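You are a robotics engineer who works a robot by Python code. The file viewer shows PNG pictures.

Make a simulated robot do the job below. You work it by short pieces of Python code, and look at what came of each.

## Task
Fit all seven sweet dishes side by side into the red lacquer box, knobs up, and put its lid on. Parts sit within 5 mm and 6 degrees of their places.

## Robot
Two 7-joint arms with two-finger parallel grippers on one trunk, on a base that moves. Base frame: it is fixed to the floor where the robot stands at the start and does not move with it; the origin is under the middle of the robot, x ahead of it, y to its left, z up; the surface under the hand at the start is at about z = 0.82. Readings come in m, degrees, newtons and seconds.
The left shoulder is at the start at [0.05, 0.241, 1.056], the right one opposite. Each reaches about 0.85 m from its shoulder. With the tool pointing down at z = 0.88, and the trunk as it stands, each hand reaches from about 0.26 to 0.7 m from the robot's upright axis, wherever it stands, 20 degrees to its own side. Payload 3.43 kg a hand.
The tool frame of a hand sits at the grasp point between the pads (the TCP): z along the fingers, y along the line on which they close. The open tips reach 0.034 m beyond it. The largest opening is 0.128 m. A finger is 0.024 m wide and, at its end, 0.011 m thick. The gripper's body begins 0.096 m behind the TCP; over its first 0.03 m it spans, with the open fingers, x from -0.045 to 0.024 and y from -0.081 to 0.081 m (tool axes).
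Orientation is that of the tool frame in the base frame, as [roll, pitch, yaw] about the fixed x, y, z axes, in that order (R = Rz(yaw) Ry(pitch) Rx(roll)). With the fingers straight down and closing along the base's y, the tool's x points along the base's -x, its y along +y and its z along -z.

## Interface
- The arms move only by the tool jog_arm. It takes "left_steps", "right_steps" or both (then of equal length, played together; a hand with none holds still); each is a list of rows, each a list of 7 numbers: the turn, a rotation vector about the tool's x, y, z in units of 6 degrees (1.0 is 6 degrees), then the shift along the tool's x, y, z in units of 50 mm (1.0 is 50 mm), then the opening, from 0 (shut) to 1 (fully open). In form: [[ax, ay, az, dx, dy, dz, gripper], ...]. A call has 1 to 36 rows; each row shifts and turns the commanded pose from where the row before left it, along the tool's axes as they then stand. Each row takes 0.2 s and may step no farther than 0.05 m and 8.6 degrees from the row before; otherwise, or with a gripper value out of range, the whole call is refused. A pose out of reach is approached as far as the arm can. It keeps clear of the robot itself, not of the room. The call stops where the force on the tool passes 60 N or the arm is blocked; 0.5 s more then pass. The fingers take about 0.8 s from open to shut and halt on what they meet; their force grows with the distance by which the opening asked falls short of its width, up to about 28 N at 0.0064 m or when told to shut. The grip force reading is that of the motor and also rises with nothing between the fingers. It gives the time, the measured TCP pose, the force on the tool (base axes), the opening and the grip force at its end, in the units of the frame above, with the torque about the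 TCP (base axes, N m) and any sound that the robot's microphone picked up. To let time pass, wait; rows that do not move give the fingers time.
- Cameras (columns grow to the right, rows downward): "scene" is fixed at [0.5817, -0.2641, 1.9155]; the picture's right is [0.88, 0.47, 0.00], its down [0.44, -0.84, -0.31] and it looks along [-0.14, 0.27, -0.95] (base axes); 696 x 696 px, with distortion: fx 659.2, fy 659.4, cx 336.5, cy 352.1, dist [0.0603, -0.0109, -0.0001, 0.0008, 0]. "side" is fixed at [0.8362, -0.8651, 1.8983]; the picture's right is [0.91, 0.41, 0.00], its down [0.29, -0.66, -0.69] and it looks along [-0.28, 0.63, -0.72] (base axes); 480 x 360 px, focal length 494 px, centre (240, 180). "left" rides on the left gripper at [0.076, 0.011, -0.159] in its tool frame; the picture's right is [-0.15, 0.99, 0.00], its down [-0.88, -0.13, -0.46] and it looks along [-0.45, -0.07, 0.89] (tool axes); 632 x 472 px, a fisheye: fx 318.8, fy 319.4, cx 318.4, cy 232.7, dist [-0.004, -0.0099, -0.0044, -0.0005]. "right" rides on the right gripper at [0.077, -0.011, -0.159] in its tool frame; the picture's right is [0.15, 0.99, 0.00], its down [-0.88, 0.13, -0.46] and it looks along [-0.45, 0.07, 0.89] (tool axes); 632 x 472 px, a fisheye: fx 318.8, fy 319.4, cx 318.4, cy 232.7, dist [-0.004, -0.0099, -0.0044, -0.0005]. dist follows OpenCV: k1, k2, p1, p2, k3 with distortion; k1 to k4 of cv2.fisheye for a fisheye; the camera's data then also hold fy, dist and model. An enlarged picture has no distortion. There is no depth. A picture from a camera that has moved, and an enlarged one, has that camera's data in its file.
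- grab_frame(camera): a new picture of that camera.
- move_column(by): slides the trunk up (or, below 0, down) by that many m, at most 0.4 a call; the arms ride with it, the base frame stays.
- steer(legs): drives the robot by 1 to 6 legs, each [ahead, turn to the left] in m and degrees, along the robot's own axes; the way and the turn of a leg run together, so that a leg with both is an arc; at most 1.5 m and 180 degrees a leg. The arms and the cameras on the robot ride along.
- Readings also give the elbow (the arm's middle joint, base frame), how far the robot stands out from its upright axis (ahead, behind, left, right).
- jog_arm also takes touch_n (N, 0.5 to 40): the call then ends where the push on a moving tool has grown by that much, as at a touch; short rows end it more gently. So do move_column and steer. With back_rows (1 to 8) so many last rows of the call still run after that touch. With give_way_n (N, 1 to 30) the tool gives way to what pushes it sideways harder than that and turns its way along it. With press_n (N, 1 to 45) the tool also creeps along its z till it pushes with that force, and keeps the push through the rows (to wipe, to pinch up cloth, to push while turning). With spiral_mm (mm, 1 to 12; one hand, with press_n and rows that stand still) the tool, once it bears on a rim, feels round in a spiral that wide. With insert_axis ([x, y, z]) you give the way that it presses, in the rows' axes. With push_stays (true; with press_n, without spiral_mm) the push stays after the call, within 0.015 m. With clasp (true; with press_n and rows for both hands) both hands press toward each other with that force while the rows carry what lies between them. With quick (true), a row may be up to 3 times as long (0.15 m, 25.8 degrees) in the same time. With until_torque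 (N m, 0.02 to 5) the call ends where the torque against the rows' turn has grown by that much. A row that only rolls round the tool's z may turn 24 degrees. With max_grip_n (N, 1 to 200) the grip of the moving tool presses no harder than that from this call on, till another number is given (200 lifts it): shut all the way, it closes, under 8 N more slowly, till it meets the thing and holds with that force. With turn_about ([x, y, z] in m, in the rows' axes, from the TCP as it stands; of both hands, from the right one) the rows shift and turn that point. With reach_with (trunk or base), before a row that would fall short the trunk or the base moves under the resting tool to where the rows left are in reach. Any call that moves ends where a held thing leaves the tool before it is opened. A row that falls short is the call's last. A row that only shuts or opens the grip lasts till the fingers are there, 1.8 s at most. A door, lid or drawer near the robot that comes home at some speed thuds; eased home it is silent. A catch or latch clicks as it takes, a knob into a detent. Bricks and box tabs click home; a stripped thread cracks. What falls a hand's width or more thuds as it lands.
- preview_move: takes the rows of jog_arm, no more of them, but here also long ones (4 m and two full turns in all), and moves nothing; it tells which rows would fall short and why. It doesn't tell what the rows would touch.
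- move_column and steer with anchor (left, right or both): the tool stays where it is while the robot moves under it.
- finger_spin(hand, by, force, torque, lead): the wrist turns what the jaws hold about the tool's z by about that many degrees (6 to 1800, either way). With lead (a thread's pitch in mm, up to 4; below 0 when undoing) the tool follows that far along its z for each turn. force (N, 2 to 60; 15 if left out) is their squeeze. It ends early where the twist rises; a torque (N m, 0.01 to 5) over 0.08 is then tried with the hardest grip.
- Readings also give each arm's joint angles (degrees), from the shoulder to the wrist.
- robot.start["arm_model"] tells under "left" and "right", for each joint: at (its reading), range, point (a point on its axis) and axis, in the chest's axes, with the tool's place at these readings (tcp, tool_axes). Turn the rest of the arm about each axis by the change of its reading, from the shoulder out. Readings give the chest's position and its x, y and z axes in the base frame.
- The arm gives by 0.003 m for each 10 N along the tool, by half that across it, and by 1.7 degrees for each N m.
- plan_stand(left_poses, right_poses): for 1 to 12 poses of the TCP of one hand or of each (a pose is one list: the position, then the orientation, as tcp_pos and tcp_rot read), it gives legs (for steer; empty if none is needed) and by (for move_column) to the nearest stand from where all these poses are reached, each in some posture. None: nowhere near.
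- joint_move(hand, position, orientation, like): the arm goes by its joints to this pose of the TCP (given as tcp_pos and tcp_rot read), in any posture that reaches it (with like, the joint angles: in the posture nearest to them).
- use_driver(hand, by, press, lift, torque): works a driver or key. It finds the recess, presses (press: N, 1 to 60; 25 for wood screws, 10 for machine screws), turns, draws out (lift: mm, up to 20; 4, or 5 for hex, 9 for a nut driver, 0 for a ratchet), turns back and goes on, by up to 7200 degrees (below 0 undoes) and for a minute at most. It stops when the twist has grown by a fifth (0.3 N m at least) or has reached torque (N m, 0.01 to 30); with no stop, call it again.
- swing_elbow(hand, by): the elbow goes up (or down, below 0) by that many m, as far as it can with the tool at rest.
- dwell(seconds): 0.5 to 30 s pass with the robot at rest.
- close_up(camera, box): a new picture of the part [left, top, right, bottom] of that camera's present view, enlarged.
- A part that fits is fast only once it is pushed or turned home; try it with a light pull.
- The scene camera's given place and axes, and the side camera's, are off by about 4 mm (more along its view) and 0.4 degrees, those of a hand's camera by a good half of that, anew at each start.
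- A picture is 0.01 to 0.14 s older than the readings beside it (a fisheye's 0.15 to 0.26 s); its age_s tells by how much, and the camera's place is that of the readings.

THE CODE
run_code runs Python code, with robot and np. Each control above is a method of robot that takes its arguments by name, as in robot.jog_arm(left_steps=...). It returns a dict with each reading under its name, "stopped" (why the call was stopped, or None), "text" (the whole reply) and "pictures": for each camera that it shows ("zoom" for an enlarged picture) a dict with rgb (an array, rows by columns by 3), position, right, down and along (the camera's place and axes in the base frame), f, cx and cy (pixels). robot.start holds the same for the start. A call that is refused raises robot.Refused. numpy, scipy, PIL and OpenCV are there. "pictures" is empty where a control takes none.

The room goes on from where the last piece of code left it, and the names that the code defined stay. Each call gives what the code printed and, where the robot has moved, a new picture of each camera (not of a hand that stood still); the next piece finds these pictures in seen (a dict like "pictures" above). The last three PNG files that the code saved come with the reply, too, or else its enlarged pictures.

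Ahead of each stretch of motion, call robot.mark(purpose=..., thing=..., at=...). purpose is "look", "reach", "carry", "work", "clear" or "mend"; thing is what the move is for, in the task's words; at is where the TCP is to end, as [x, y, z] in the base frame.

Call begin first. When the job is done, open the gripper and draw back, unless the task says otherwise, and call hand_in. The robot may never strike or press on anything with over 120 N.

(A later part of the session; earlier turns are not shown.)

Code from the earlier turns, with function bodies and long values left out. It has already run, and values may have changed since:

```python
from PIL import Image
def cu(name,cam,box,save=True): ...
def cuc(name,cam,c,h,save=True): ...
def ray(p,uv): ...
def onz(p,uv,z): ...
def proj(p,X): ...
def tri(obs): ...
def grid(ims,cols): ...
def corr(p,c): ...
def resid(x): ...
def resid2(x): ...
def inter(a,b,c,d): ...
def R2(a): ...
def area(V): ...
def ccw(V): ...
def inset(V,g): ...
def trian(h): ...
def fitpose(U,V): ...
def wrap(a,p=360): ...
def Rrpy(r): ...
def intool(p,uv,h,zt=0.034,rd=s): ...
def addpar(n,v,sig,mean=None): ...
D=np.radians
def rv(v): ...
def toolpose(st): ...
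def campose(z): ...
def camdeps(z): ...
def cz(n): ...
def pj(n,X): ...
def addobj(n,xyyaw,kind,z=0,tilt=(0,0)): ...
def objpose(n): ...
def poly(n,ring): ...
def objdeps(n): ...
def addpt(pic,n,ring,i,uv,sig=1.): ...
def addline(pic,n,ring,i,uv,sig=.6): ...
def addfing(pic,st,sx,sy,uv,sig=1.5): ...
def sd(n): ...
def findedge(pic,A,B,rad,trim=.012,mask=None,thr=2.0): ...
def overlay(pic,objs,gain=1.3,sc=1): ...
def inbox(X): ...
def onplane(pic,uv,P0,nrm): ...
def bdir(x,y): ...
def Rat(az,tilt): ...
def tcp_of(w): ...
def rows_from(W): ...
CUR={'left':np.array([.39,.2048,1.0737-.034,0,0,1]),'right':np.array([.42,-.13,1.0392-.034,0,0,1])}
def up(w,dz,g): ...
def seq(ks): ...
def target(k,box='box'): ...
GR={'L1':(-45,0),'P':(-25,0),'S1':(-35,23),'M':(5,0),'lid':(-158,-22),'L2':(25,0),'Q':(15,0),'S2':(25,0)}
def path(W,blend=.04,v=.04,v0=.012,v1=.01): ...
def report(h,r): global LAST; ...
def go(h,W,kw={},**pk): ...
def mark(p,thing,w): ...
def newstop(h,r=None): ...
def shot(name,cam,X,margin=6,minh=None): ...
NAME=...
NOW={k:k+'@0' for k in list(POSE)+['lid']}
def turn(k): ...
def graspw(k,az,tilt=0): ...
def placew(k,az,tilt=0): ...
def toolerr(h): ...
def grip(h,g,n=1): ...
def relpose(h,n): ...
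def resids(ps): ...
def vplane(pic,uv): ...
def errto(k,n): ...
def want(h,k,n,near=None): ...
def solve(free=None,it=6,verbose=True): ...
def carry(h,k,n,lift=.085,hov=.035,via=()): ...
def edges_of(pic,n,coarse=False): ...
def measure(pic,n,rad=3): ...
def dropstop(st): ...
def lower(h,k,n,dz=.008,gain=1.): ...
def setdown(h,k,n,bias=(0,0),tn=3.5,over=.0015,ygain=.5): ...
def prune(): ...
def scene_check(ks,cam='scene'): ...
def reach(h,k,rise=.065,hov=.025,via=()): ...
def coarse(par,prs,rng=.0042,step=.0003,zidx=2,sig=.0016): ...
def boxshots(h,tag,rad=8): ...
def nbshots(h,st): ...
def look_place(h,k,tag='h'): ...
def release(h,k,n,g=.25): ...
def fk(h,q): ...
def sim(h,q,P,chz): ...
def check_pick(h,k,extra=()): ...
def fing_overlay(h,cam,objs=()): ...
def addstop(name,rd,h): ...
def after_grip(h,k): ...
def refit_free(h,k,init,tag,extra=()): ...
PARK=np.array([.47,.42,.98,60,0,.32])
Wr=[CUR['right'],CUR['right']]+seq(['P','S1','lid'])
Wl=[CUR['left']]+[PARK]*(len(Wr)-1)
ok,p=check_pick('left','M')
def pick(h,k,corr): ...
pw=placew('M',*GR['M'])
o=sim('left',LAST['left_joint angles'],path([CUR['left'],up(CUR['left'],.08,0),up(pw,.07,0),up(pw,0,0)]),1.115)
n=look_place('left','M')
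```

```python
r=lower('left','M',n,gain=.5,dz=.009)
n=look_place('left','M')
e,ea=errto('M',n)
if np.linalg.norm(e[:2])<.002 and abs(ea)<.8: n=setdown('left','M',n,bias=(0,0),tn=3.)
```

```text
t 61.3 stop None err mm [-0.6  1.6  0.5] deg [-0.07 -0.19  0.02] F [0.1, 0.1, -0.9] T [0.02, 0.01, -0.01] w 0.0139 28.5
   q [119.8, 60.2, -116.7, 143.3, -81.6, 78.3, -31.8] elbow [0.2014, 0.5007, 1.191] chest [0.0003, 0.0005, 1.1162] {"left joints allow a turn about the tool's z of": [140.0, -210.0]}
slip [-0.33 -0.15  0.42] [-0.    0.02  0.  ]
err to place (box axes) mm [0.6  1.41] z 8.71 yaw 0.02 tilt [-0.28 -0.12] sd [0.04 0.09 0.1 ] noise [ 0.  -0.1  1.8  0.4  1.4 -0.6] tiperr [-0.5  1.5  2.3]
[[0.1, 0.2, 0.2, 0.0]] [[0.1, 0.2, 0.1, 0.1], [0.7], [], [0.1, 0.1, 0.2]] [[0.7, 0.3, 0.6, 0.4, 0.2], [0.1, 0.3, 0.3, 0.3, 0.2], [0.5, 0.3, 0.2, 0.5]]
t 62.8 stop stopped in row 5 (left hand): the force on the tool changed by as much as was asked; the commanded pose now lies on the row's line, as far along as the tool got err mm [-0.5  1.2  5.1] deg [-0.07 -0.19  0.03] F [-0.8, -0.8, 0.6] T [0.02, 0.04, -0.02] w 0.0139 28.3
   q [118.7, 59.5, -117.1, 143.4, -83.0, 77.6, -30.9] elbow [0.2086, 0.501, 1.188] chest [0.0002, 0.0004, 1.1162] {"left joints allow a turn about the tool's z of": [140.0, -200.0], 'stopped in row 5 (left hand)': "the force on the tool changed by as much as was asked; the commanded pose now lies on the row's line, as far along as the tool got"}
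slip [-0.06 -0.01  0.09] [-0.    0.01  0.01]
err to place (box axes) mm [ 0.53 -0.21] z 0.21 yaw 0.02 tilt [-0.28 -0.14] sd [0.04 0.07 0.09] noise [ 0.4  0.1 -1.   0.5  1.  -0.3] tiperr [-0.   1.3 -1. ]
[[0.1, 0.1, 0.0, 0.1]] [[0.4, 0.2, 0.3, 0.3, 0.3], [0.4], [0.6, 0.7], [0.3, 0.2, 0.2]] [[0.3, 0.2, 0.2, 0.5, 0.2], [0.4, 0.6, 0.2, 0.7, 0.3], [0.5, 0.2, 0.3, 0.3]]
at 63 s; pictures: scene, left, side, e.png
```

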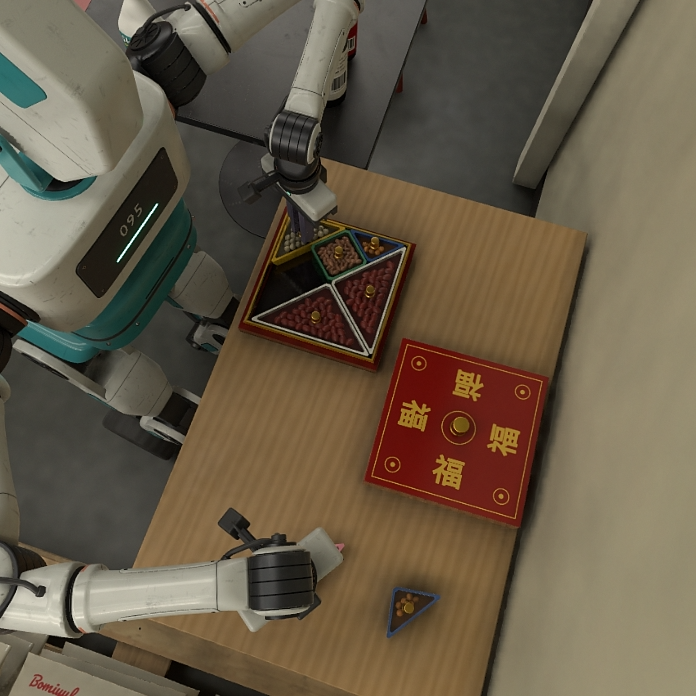

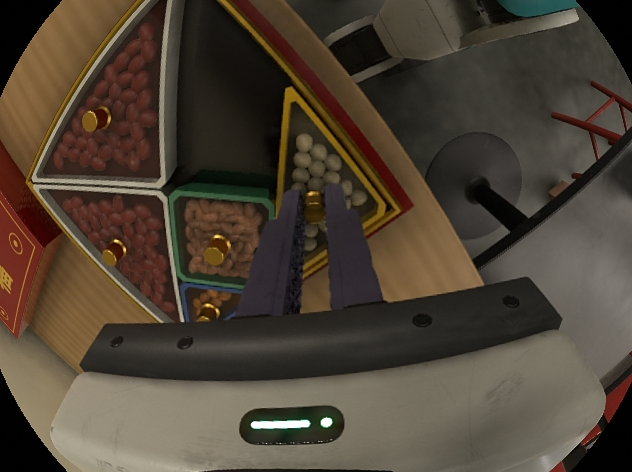

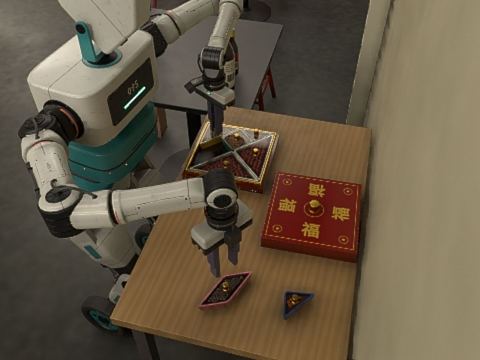

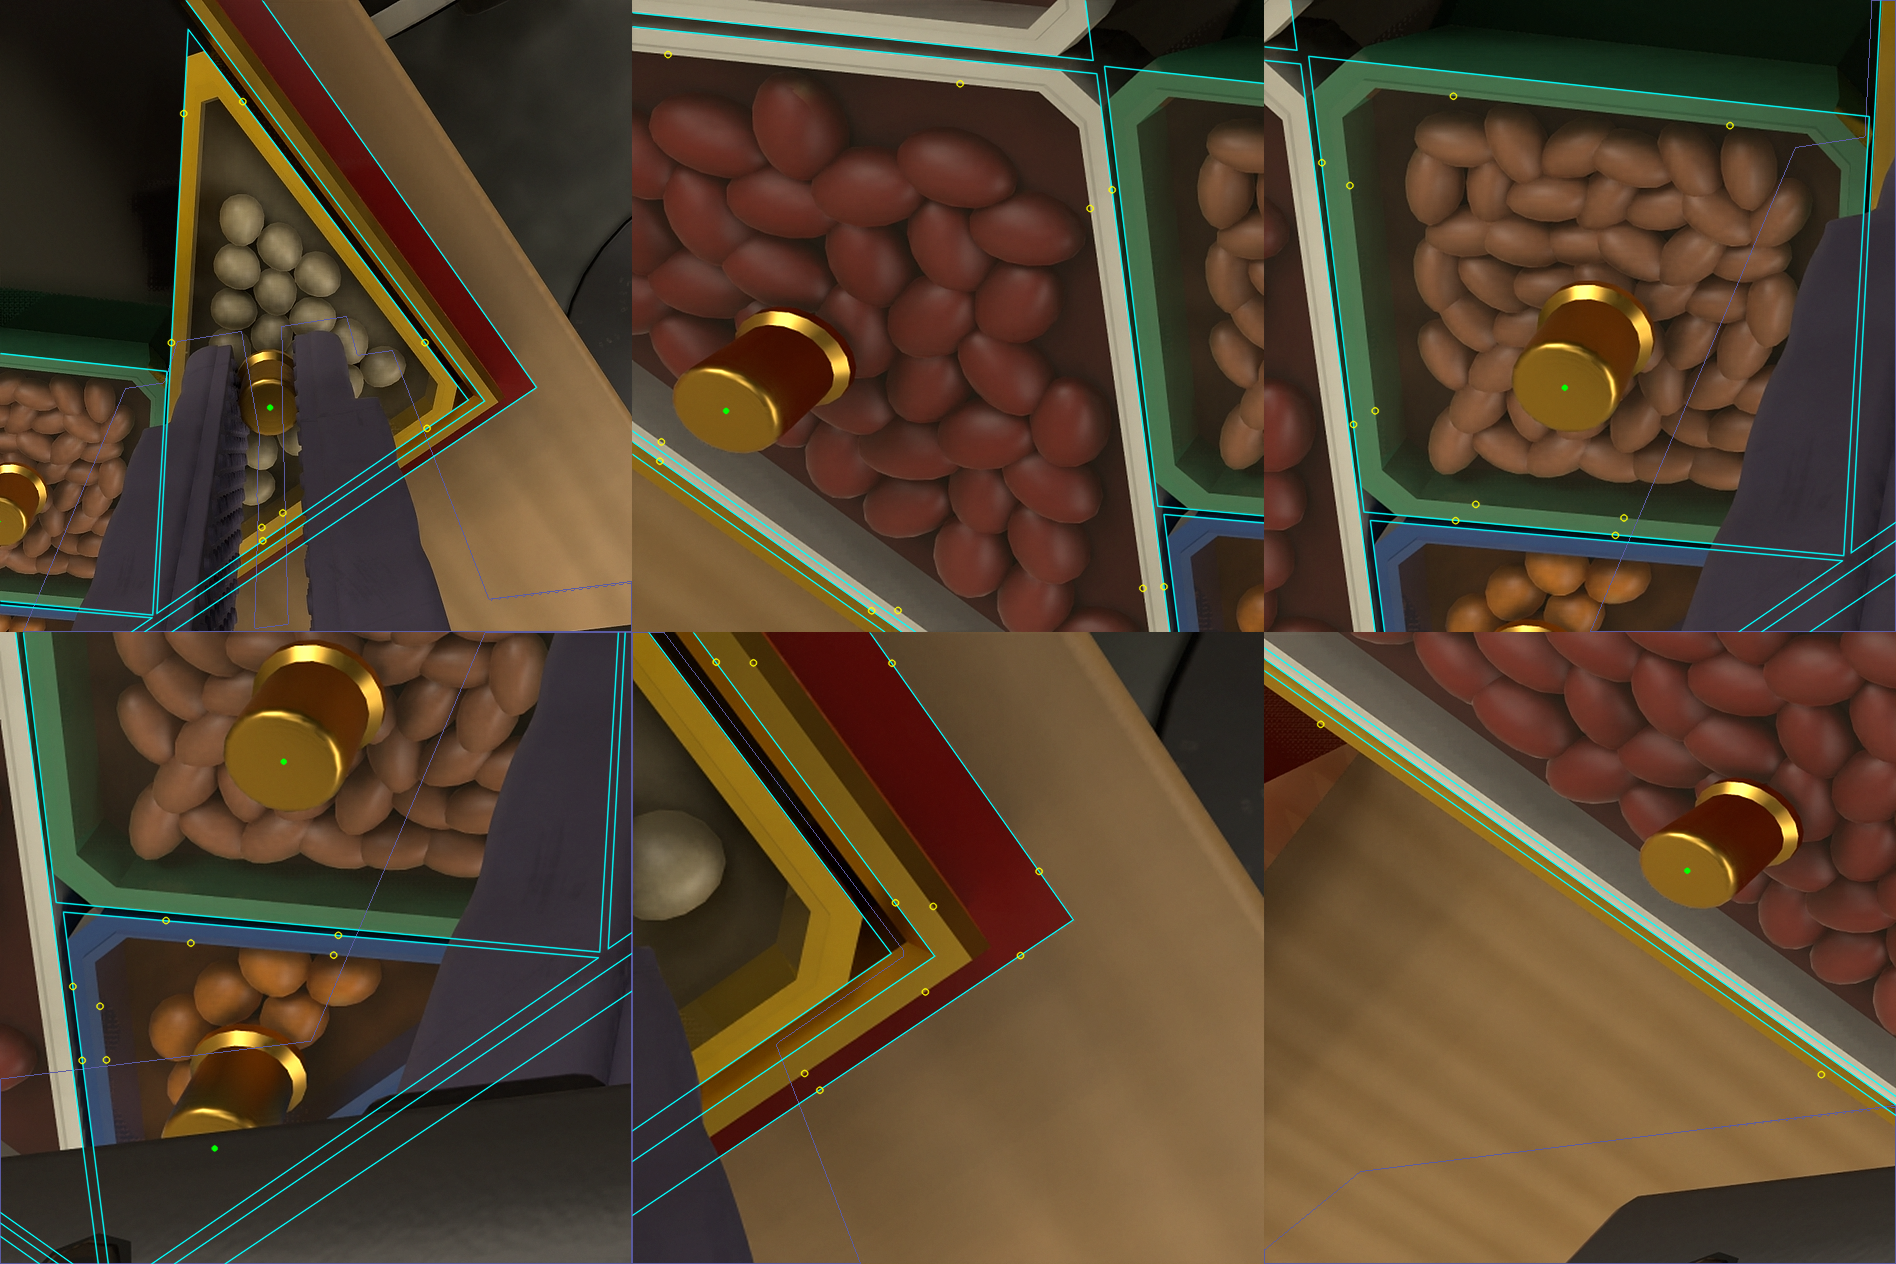

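```python
release('left','M',n); prune(); solve(it=2)
PARK=np.array([.48,.41,.99,20,0,.5])
W=[up(CUR['left'],.06,.25),PARK]
o=sim('left',LAST['left_joint angles'],path([CUR['left']]+W),1.116); dmin=min(np.linalg.norm(e-[.14,.572,1.022]) for _,e,w in o); print(o[-1],dmin)
assert dmin>.12
mark('clear',NAME['M'],PARK)
r=go('left',W); newstop('left')
ok,p=check_pick('right','P')
ims=scene_check(['M','S1','box'])
Image.fromarray(grid([overlay(p,[NOW['P']]),ims[2]],2)).save('e.png')
```

```text
t 63.5 stop None err mm [-0.6  1.2  3.3] deg [-0.07 -0.19  0.03] F [0.1, -0.4, 0.8] T [-0.03, 0.0, 0.01] w 0.0319 0.0
   q [118.7, 59.5, -117.1, 143.4, -83.0, 77.6, -30.9] elbow [0.2086, 0.501, 1.188] chest [0.0002, 0.0004, 1.1162] {'left_mean force': [-0.01, -0.33, -0.12], 'right_mean force': [0.03, -0.27, -0.34], "left joints allow a turn about the tool's z of": [140.0, -200.0]}
released M [ 0.56 -0.22] 0.04 [[0.1, 0.1, 0.2, 0.1]] [[0.3, 0.2, 0.2, 0.2], [0.6], [0.2, 0.3], [0.3, 0.2, 0.1], [0.2, 0.2, 0.2, 0.5, 0.2], [0.4, 0.7, 0.1, 0.6, 0.2], [0.7, 0.3, 0.7, 0.5]]
n 1342 med 0.14 >3: 2
(array([ 122.2093,   60.0283, -109.8256,   83.0666,  -75.4969,  100.2743, -138.4148]), array([0.1992, 0.5003, 1.2015]), array([0.48, 0.41, 1.26])) 0.17745695524162922
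t 66.4 stop None err mm [-0.3  0.5  4.5] deg [ 0.21  0.29 -0.2 ] F [-0.6, -0.9, -0.2] T [0.05, 0.02, 0.03] w 0.0637 0.0
   q [122.2, 59.5, -109.2, 82.1, -75.5, 101.3, -138.8] elbow [0.2004, 0.4994, 1.2026] chest [0.0002, 0.0003, 1.1159] {"left joints allow a turn about the tool's z of": [30.0, -310.0]}
check P True sides 4 [[0.2, 0.2, 1.0, 0.2, 0.1, 0.3]] tip err [-0.74 -0.92  0.71] [ 0.31 -0.26 -0.22] noise [-0.33 -1.01 -0.82 -0.11 -0.04 -0.36] sd [0.3  0.3  0.49]
M [[0.8, 0.3, 0.9, 0.9, 1.0]]; S1 [[0.4, 0.2, 0.5]]; box [[6.7, 0.4]];
at 66 s; pictures: scene, left, side, e.png
```

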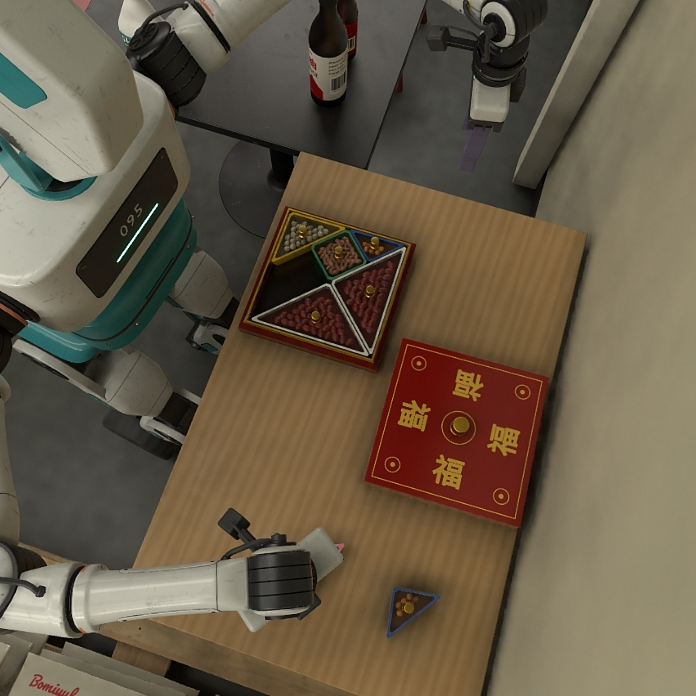

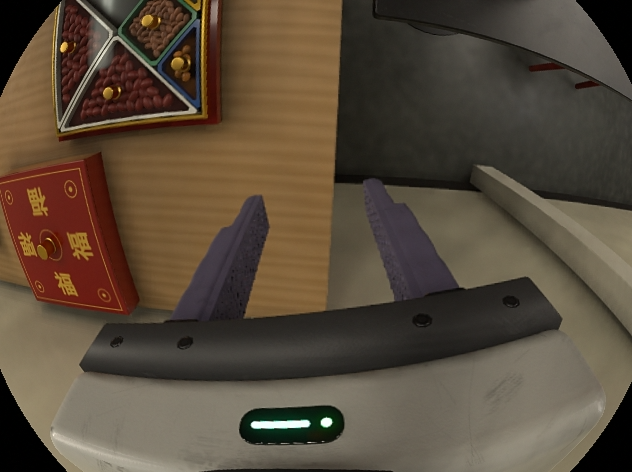

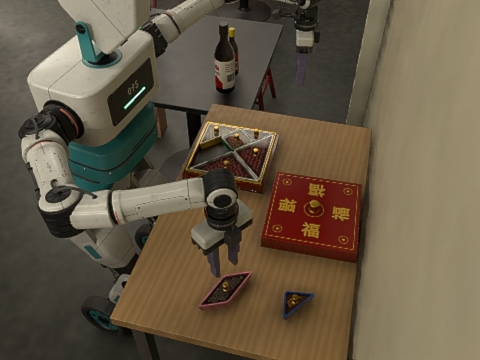

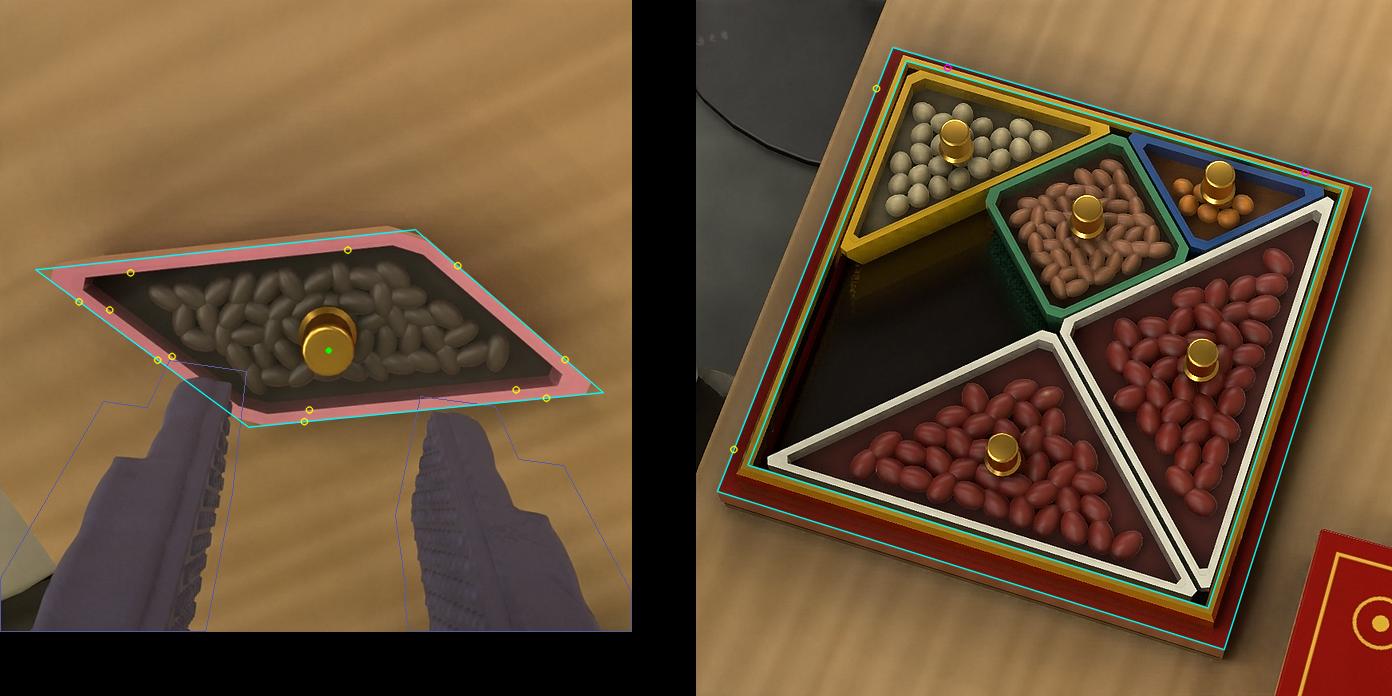

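```python
g=graspw('P',*GR['P']); mark('reach',NAME['P'],g); g[:3]-=[-.0005,-.0009,.0005]
r=go('right',[up(g,0,.32)],v0=.012,v1=.006)
ok,p=check_pick('right','P'); rel=relpose('right',NOW['P'])[0]; print(rel)
assert ok and .0358<rel[2]<.0415 and np.abs(rel[:2]).max()<.003
r=grip('right',0); n,ps=after_grip('right','P')
assert .012<r['right_gripper_width']<.0165
pw=want('right','P',n,near=turn('P')); a=up(CUR['right'],.078,0); b=up(pw,0,0); b[2]=a[2]
pv=robot.preview_move(right_steps=rows_from(path([CUR['right'],a,b,up(pw,-.002,0)],v=.035,blend=.035)))['text']; print(pv)
assert pv.startswith('every')
r=carry('right','P',n,lift=.078)
n=look_place('right','P')
```

```text
t 68.1 stop None err mm [-0.3  0.   1.4] deg [ 0.36 -0.17 -0.2 ] F [0.5, -0.9, -0.9] T [-0.01, 0.01, -0.02] w 0.0403 0.0
   q [95.5, 44.0, -97.3, 77.7, -85.3, 87.2, -121.4] elbow [0.2848, -0.4433, 1.1328] chest [0.0002, 0.0004, 1.1159] {"right joints allow a turn about the tool's z of": [290.0, -50.0]}
check P True sides 3 [[0.1, 0.1, 0.1, 0.1, 0.2]] tip err [-0.27 -0.31  1.71] [ 0.35 -0.17 -0.19] noise [-0.09 -0.52  0.32 -0.2   0.02  0.25] sd [0.24 0.34 0.62]
[-0.     -0.0007  0.0402]
t 68.8 stop None err mm [-0.3  0.1  1.3] deg [ 0.32 -0.26 -0.2 ] F [-0.2, -0.5, 0.5] T [-0.02, -0.03, 0.01] w 0.0139 28.5
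   q [95.5, 44.0, -97.3, 77.7, -85.3, 87.2, -121.4] elbow [0.2848, -0.4433, 1.1328] chest [0.0002, 0.0004, 1.1159] {'left_mean force': [-0.15, 0.36, -0.07], 'right_mean force': [0.09, -0.05, 0.16], "right joints allow a turn about the tool's z of": [290.0, -50.0]}
grip [ 0.548  -0.2923  0.8465] yaw chg -0.02 tilt [0.02 0.01] rel [-0. -0. 40.] [[0.0, 0.1, 0.1, 0.0, 0.1]]
every row is in reach
t 73.0 stop None err mm [1.2 0.  1.5] deg [ 0.18 -0.22 -0.38] F [0.2, 0.7, -1.3] T [0.0, 0.0, 0.0] w 0.0139 28.4
   q [104.6, -7.3, -91.4, 98.7, -76.4, 84.5, -70.1] elbow [0.3452, -0.1829, 1.191] chest [0.0002, 0.0004, 1.1159] {"right joints allow a turn about the tool's z of": [230.0, -100.0]}
slip [-0.03 -0.12  0.05] [-0.01  0.01  0.01]
err to place (box axes) mm [ 1.94 -0.64] z 37.59 yaw -0.17 tilt [-0.27 -0.05] sd [0.06 0.1  0.06] noise [ 0.7 -0.2  1.2 -1.6  0.1  0.3] tiperr [ 2.  -0.2  2.6]
[[0.1, 0.2, 0.2, 0.1, 0.1]] [[0.5, 0.3, 0.2, 0.3], [0.3, 0.2, 0.1, 0.1], [0.5, 0.3], [0.4, 0.3], [0.2, 0.1]] [[0.1, 0.9, 0.1, 0.2], [0.1, 0.1, 0.4, 0.3, 0.3], [0.1, 0.4, 0.5, 0.1], [0.9, 0.4, 1.1, 0.4]]
at 73 s; pictures: scene, right, side, e.png
```

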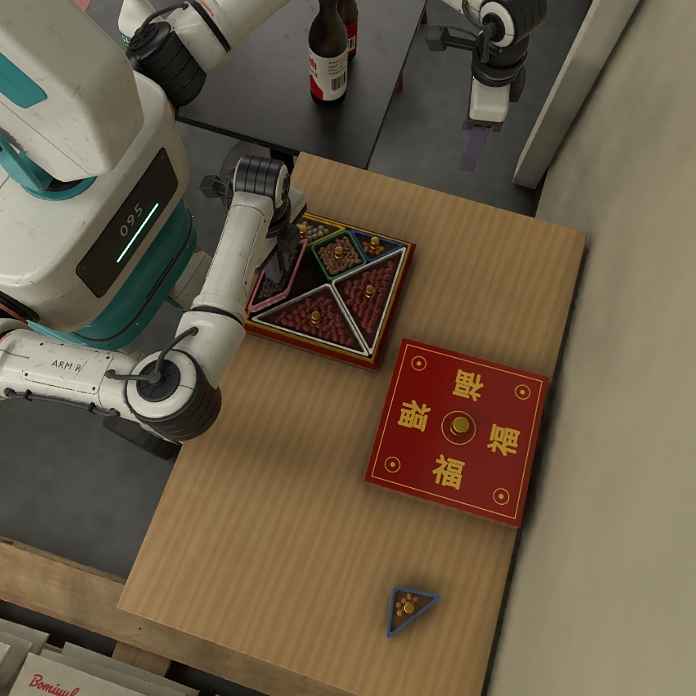

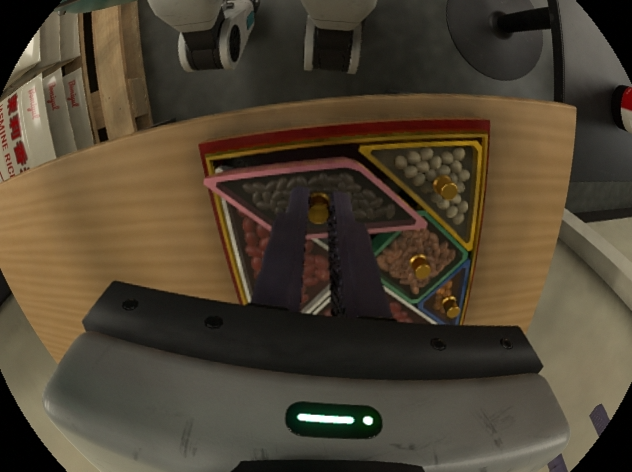

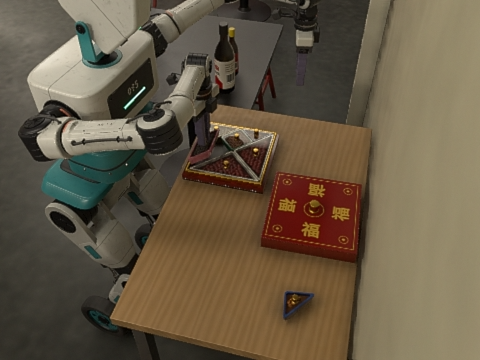

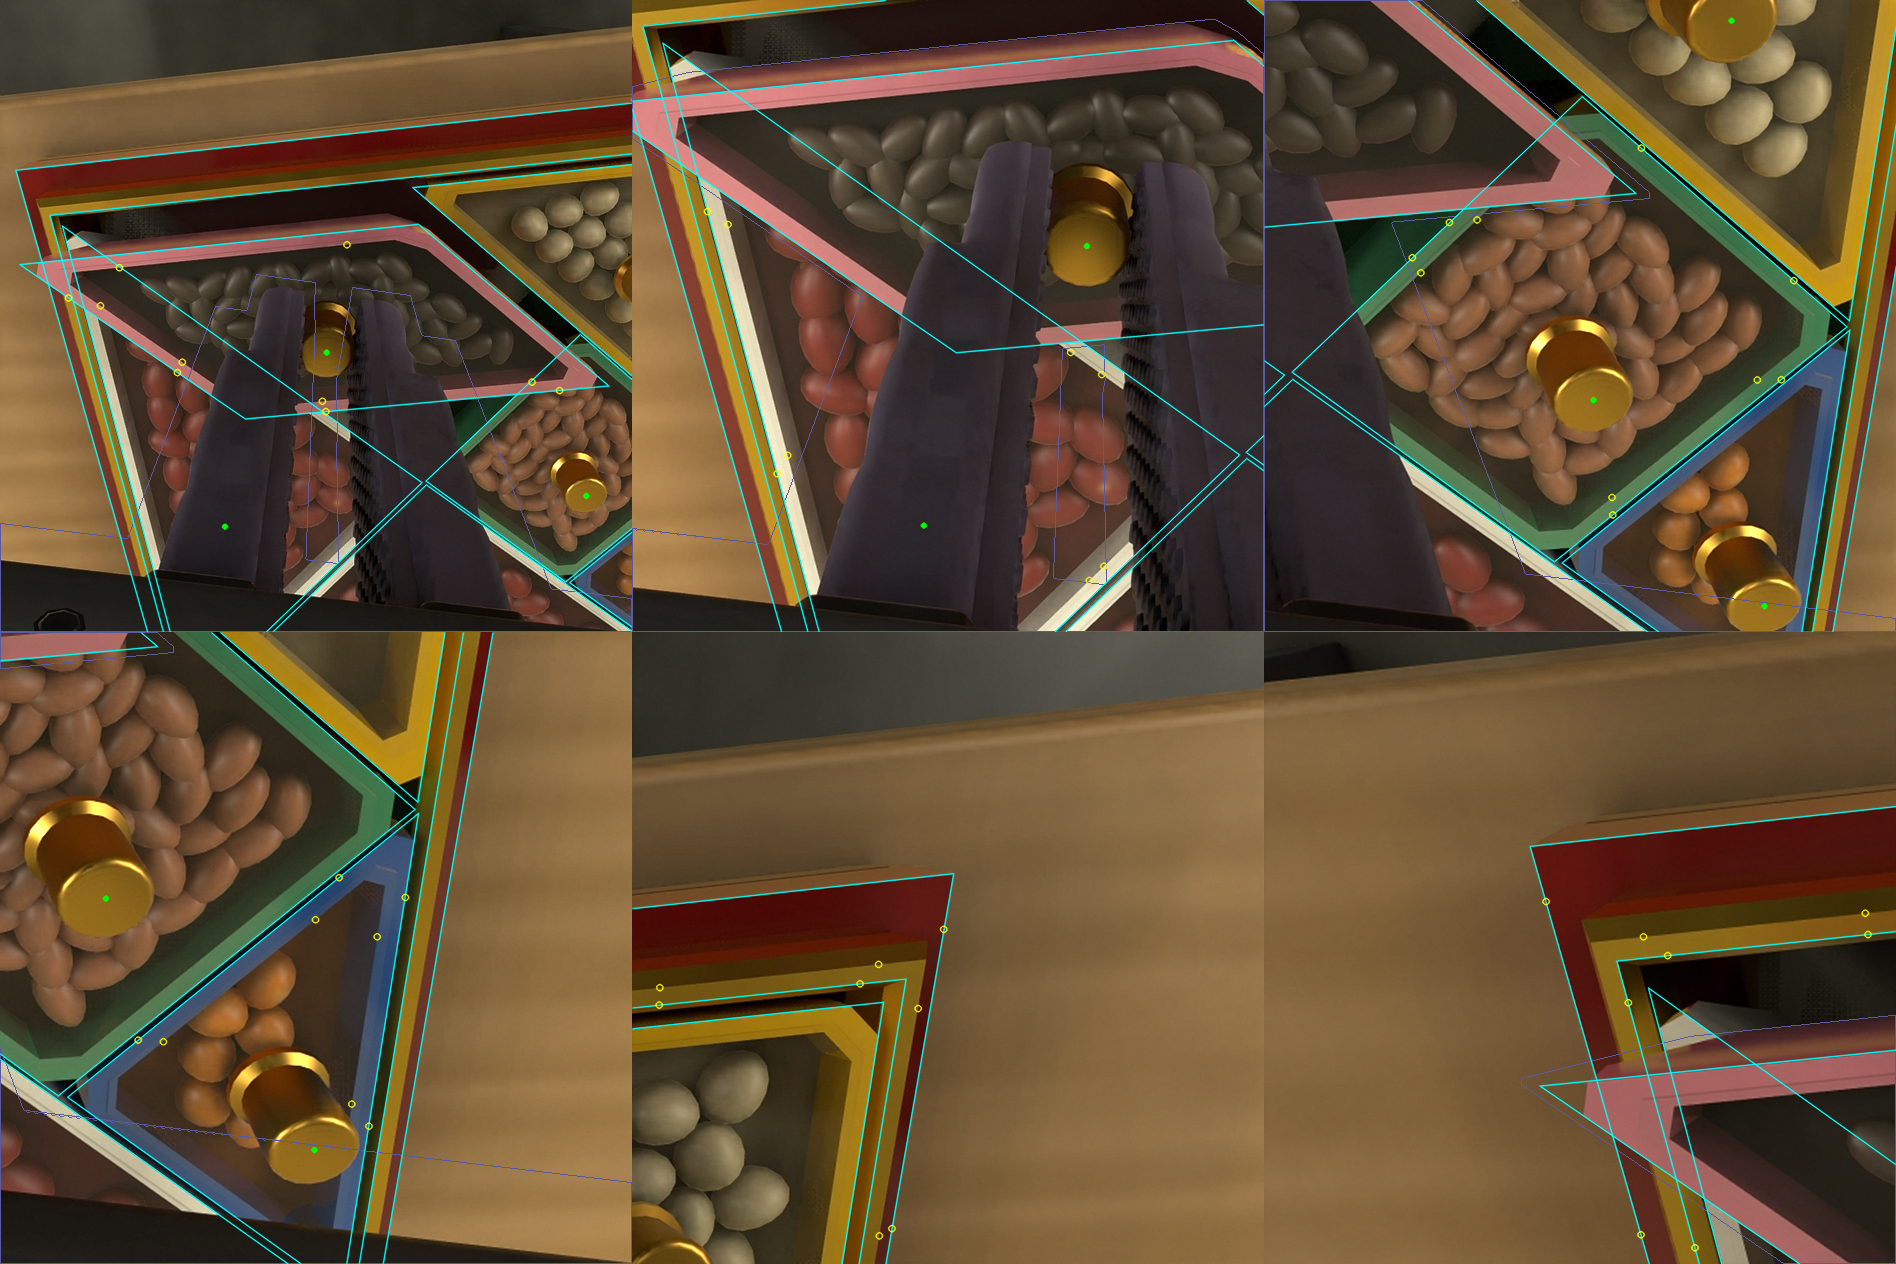

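```python
r=lower('right','P',n,gain=.7,dz=.009)
n=look_place('right','P')
e,ea=errto('P',n)
if np.linalg.norm(e[:2])<.002 and abs(ea)<.8: n=setdown('right','P',n,bias=(-.0001,-.0002),tn=3.)
```

```text
t 74.4 stop None err mm [1.7 1.2 2.7] deg [ 0.28 -0.22 -0.45] F [0.0, -1.1, -0.9] T [0.01, -0.02, 0.01] w 0.0139 27.6
   q [102.1, -7.9, -94.5, 99.4, -79.4, 82.0, -69.3] elbow [0.3453, -0.1769, 1.1758] chest [0.0003, 0.0004, 1.1159] {"right joints allow a turn about the tool's z of": [240.0, -100.0]}
slip [ 0.    0.01 -0.03] [-0.02 -0.    0.01]
err to place (box axes) mm [ 0.77 -0.11] z 8.85 yaw -0.08 tilt [-0.2  -0.13] sd [0.05 0.1  0.06] noise [ 0.3 -1.3 -0.3 -2.4 -1.1  0.2] tiperr [ 2.2 -0.1  2.5]
[[0.1, 0.3, 0.1, 0.1, 0.2]] [[0.1, 0.1, 0.2], [0.3, 0.2, 0.1, 0.1], [0.6], [0.3, 0.1], [0.2, 0.3]] [[0.1, 0.4, 0.3, 0.1], [0.1, 0.1, 0.6, 0.4, 0.6], [0.6, 0.3, 0.7, 0.3]]
t 76.0 stop stopped in row 5 (right hand): the force on the tool changed by as much as was asked; the commanded pose now lies on the row's line, as far along as the tool got err mm [1.5 0.8 4.2] deg [ 0.28 -0.22 -0.49] F [-0.2, 0.1, -0.3] T [0.01, 0.01, -0.01] w 0.0139 27.6
   q [101.4, -8.0, -95.4, 99.6, -80.2, 81.2, -69.0] elbow [0.3504, -0.1794, 1.1754] chest [0.0002, 0.0004, 1.1158] {"right joints allow a turn about the tool's z of": [250.0, -100.0], 'stopped in row 5 (right hand)': "the force on the tool changed by as much as was asked; the commanded pose now lies on the row's line, as far along as the tool got"}
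slip [0.01 0.03 0.02] [-0.02  0.01  0.01]
err to place (box axes) mm [-0.16  0.39] z -0.07 yaw -0.13 tilt [-0.16 -0.02] sd [0.06 0.11 0.06] noise [ 0.4 -0.4 -0.3 -2.1  0.7 -0.4] tiperr [ 2.   0.5 -0.3]
[[0.1, 0.3, 0.2, 0.1, 0.2]] [[0.6, 0.2], [0.3, 0.3, 0.5], [0.0], [0.0]] [[0.7, 0.3, 0.2, 0.0], [0.2, 0.4, 0.1, 0.2], [0.6, 0.3, 0.7, 0.4]]
at 76 s; pictures: scene, right, side, e.png
```

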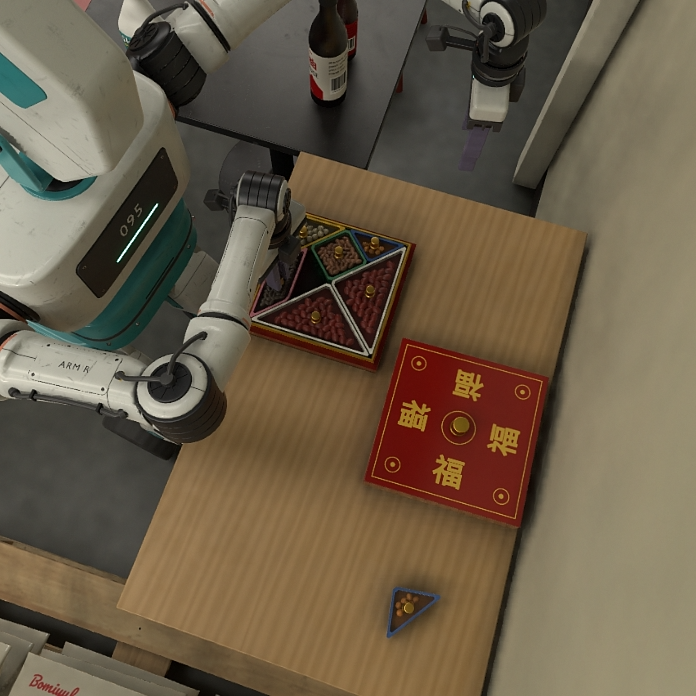

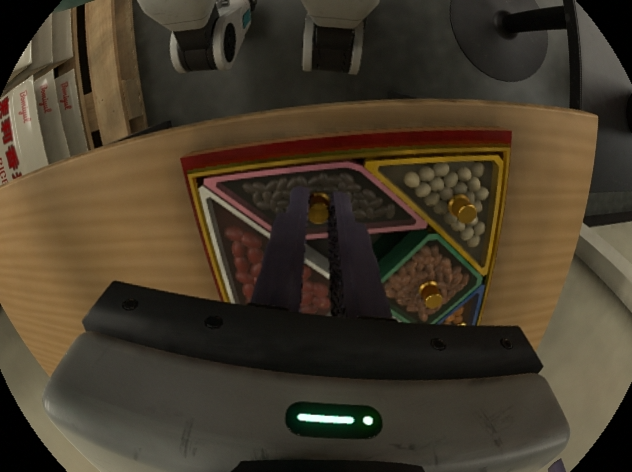

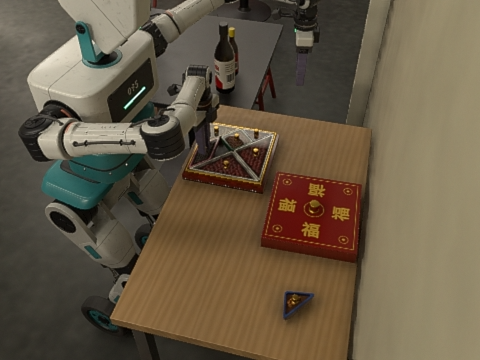

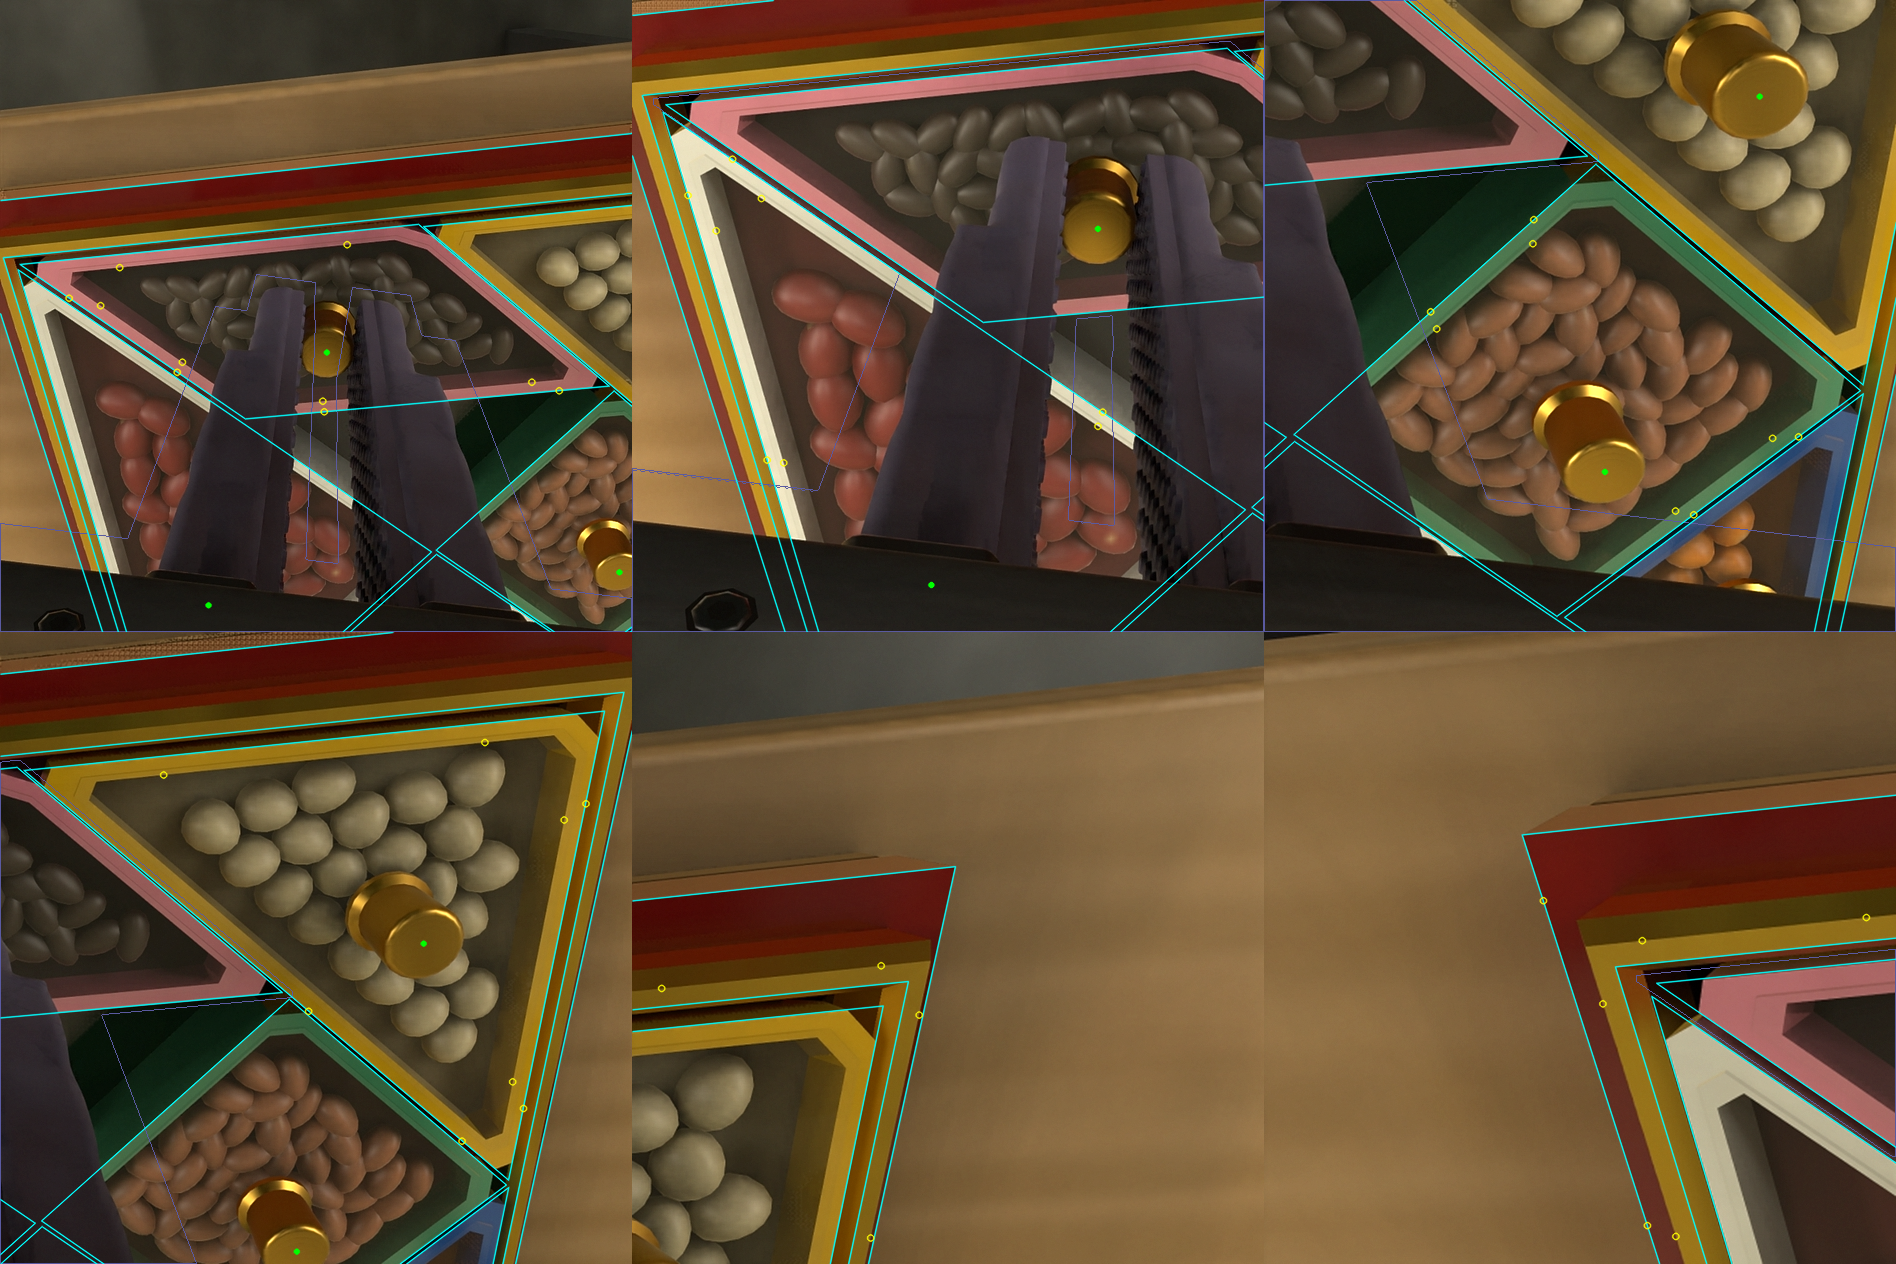

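```python
release('right','P',n); prune(); solve(it=2)
def graspw(k,az,tilt=0):
    t,R=objpose(NOW[k]); off=.005*np.sign(tilt)*np.array([np.cos(D(az)),np.sin(D(az))])
    return np.r_[t[:2]+off,t[2]+(.003+.012*np.sin(D(abs(tilt))) if tilt else .005),az,tilt]
for az,tl in [(-20,20),(-25,21),(-30,22),(-35,23)]:
    GR['S1']=(az,tl); g=graspw('S1',az,tl); pw=placew('S1',az,tl)
    W=[CUR['right'],up(CUR['right'],.06,.3),up(g,.06,.3),up(g,0,.3),up(g,.05,.3),up(pw,.07,0),up(pw,-.002,0)]
    o=sim('right',LAST['right_joint angles'],path(W,blend=.005,v=.02),1.116); Q=np.array([a for a,_,_ in o])
    print(az,tl,Q.min(0).round(),Q.max(0).round(),o[-1][0].round(),robot.preview_move(right_steps=rows_from(W))['text'])
Image.fromarray(scene_check(['S1'])[0]).save('e.png')
```

```text
t 76.8 stop None err mm [1.6 0.7 2.6] deg [ 0.28 -0.22 -0.49] F [-0.6, 0.2, -0.3] T [0.01, 0.01, 0.01] w 0.0319 0.0
   q [101.3, -8.0, -95.4, 99.6, -80.2, 81.2, -69.0] elbow [0.3483, -0.1765, 1.1722] chest [0.0002, 0.0004, 1.1159] {'left_mean force': [-0.09, 0.2, 0.15], 'right_mean force': [-0.18, 0.42, -0.14], "right joints allow a turn about the tool's z of": [250.0, -100.0]}
released P [-0.2   0.41] -0.05 [[0.1, 0.3, 0.1, 0.1, 0.2]] [[0.7, 0.5], [0.4, 0.0, 0.4], [0.2], [0.3], [0.7, 0.4, 0.2, 0.1], [0.2, 0.4, 0.2, 0.2], [0.8, 4.4, 0.9, 0.3]]
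n 1562 med 0.15 >3: 3
-20 20 [  94.  -20. -103.   44.  -96.   71. -135.] [106.  27. -89. 101. -61. 110.  63.] [ 94. -20. -96.  60. -65.  95.  62.] right hand would fall short: row 5, 6 (row 5: the arm would meet the robot's body; short by 0.055 m and 14.0 degrees; no clear posture reaches the last pose from here; it does with the tool turned by [14.0, 4.0, -5.0] degrees about the base axes; with reach_with the robot looks for a place from which the rows are in reach)
-25 21 [  93.  -19. -104.   45.  -96.   72. -128.] [106.  26. -89. 101. -61. 111.  68.] [ 93. -19. -96.  60. -65.  94.  67.] right hand would fall short: row 5, 6 (row 5: the arm would meet the robot's body; short by 0.044 m and 11.0 degrees; no clear posture reaches the last pose from here; it does with the base 0.1 m ahead and 0.0 to the left; it does with the tool turned by [14.0, 3.0, -5.0] degrees about the base axes; with reach_with the robot looks for a place from which the rows are in reach)
-30 22 [  93.  -18. -105.   44.  -97.   72. -122.] [106.  25. -89. 102. -60. 112.  72.] [ 93. -17. -95.  61. -64.  94.  71.] right hand would fall short: row 5 (row 5: the arm would meet the robot's body; short by 0.011 m and 3.0 degrees; another posture of the arm reaches the last pose; with reach_with the robot looks for a place from which the rows are in reach)
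-35 23 [  92.  -16. -105.   44.  -98.   73. -117.] [106.  25. -89. 102. -60. 114.  77.] [ 92. -16. -94.  62. -64.  93.  75.] every row is in reach
S1 [[0.2, 0.2, 0.4]];
at 77 s; pictures: scene, right, side, e.png
```

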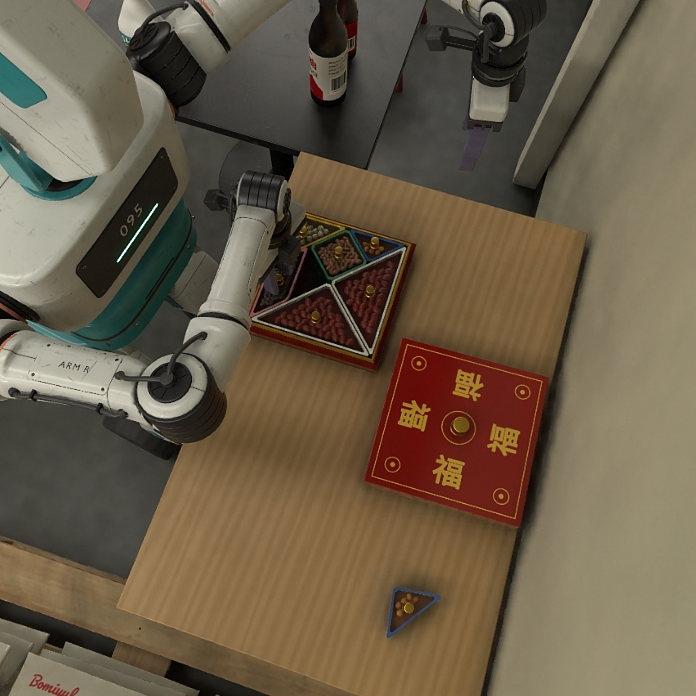

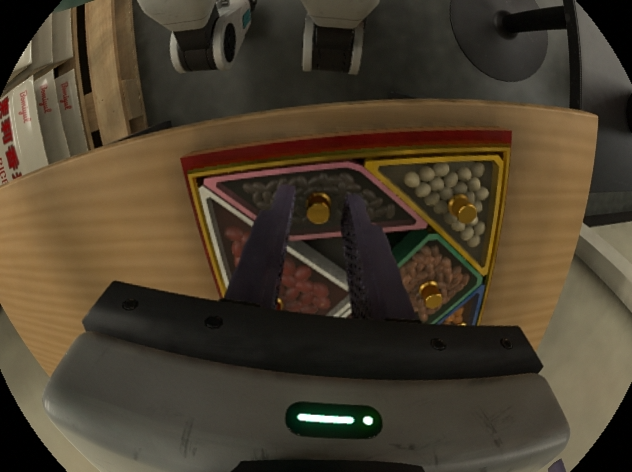

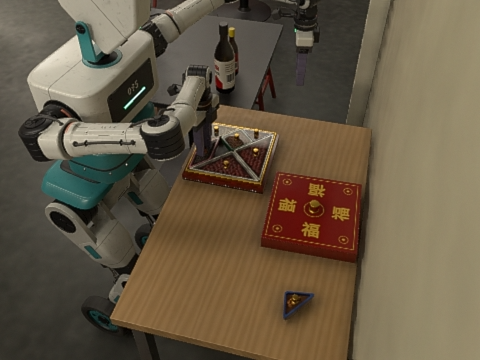

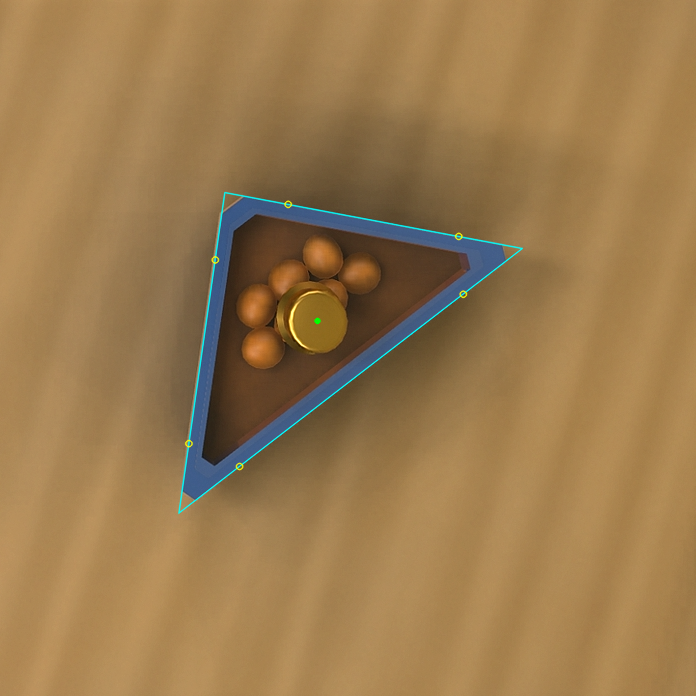

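```python
for az,tl in [(-40,20),(-40,21),(-43,22),(-46,23)]:
    GR['S1']=(az,tl); g=graspw('S1',az,tl); pw=placew('S1',az,tl)
    W=[CUR['right'],up(CUR['right'],.06,.3),up(g,.055,.3),up(g,0,.3),up(g,.06,.3),up(pw,.07,0),up(pw,-.002,0),up(pw,.05,0)]+seq(['lid'])
    o=sim('right',LAST['right_joint angles'],path(W[:7],blend=.005,v=.02),1.116); Q=np.array([a for a,_,_ in o])
    print(az,tl,Q.min(0).round(),Q.max(0).round(),o[-1][0].round(),robot.preview_move(right_steps=rows_from(W))['text'])
```

```text
-40 20 [  94.  -14. -105.   32.  -94.   76. -119.] [106.  23. -89. 101. -59. 110.  84.] [ 95. -14. -96.  68. -63.  87.  82.] every row is in reach
-40 21 [  94.  -14. -105.   35.  -95.   76. -117.] [106.  24. -90. 101. -59. 112.  83.] [ 94. -14. -96.  67. -63.  88.  82.] every row is in reach
-43 22 [  93.  -13. -106.   35.  -96.   76. -113.] [106.  23. -90. 101. -59. 113.  86.] [ 93. -13. -95.  67. -63.  88.  84.] every row is in reach
-46 23 [  92.  -12. -107.   34.  -96.   77. -110.] [106.  23. -89. 102. -59. 114.  89.] [ 92. -12. -94.  68. -63.  88.  87.] every row is in reach
at 77 s; pictures: scene, side
```

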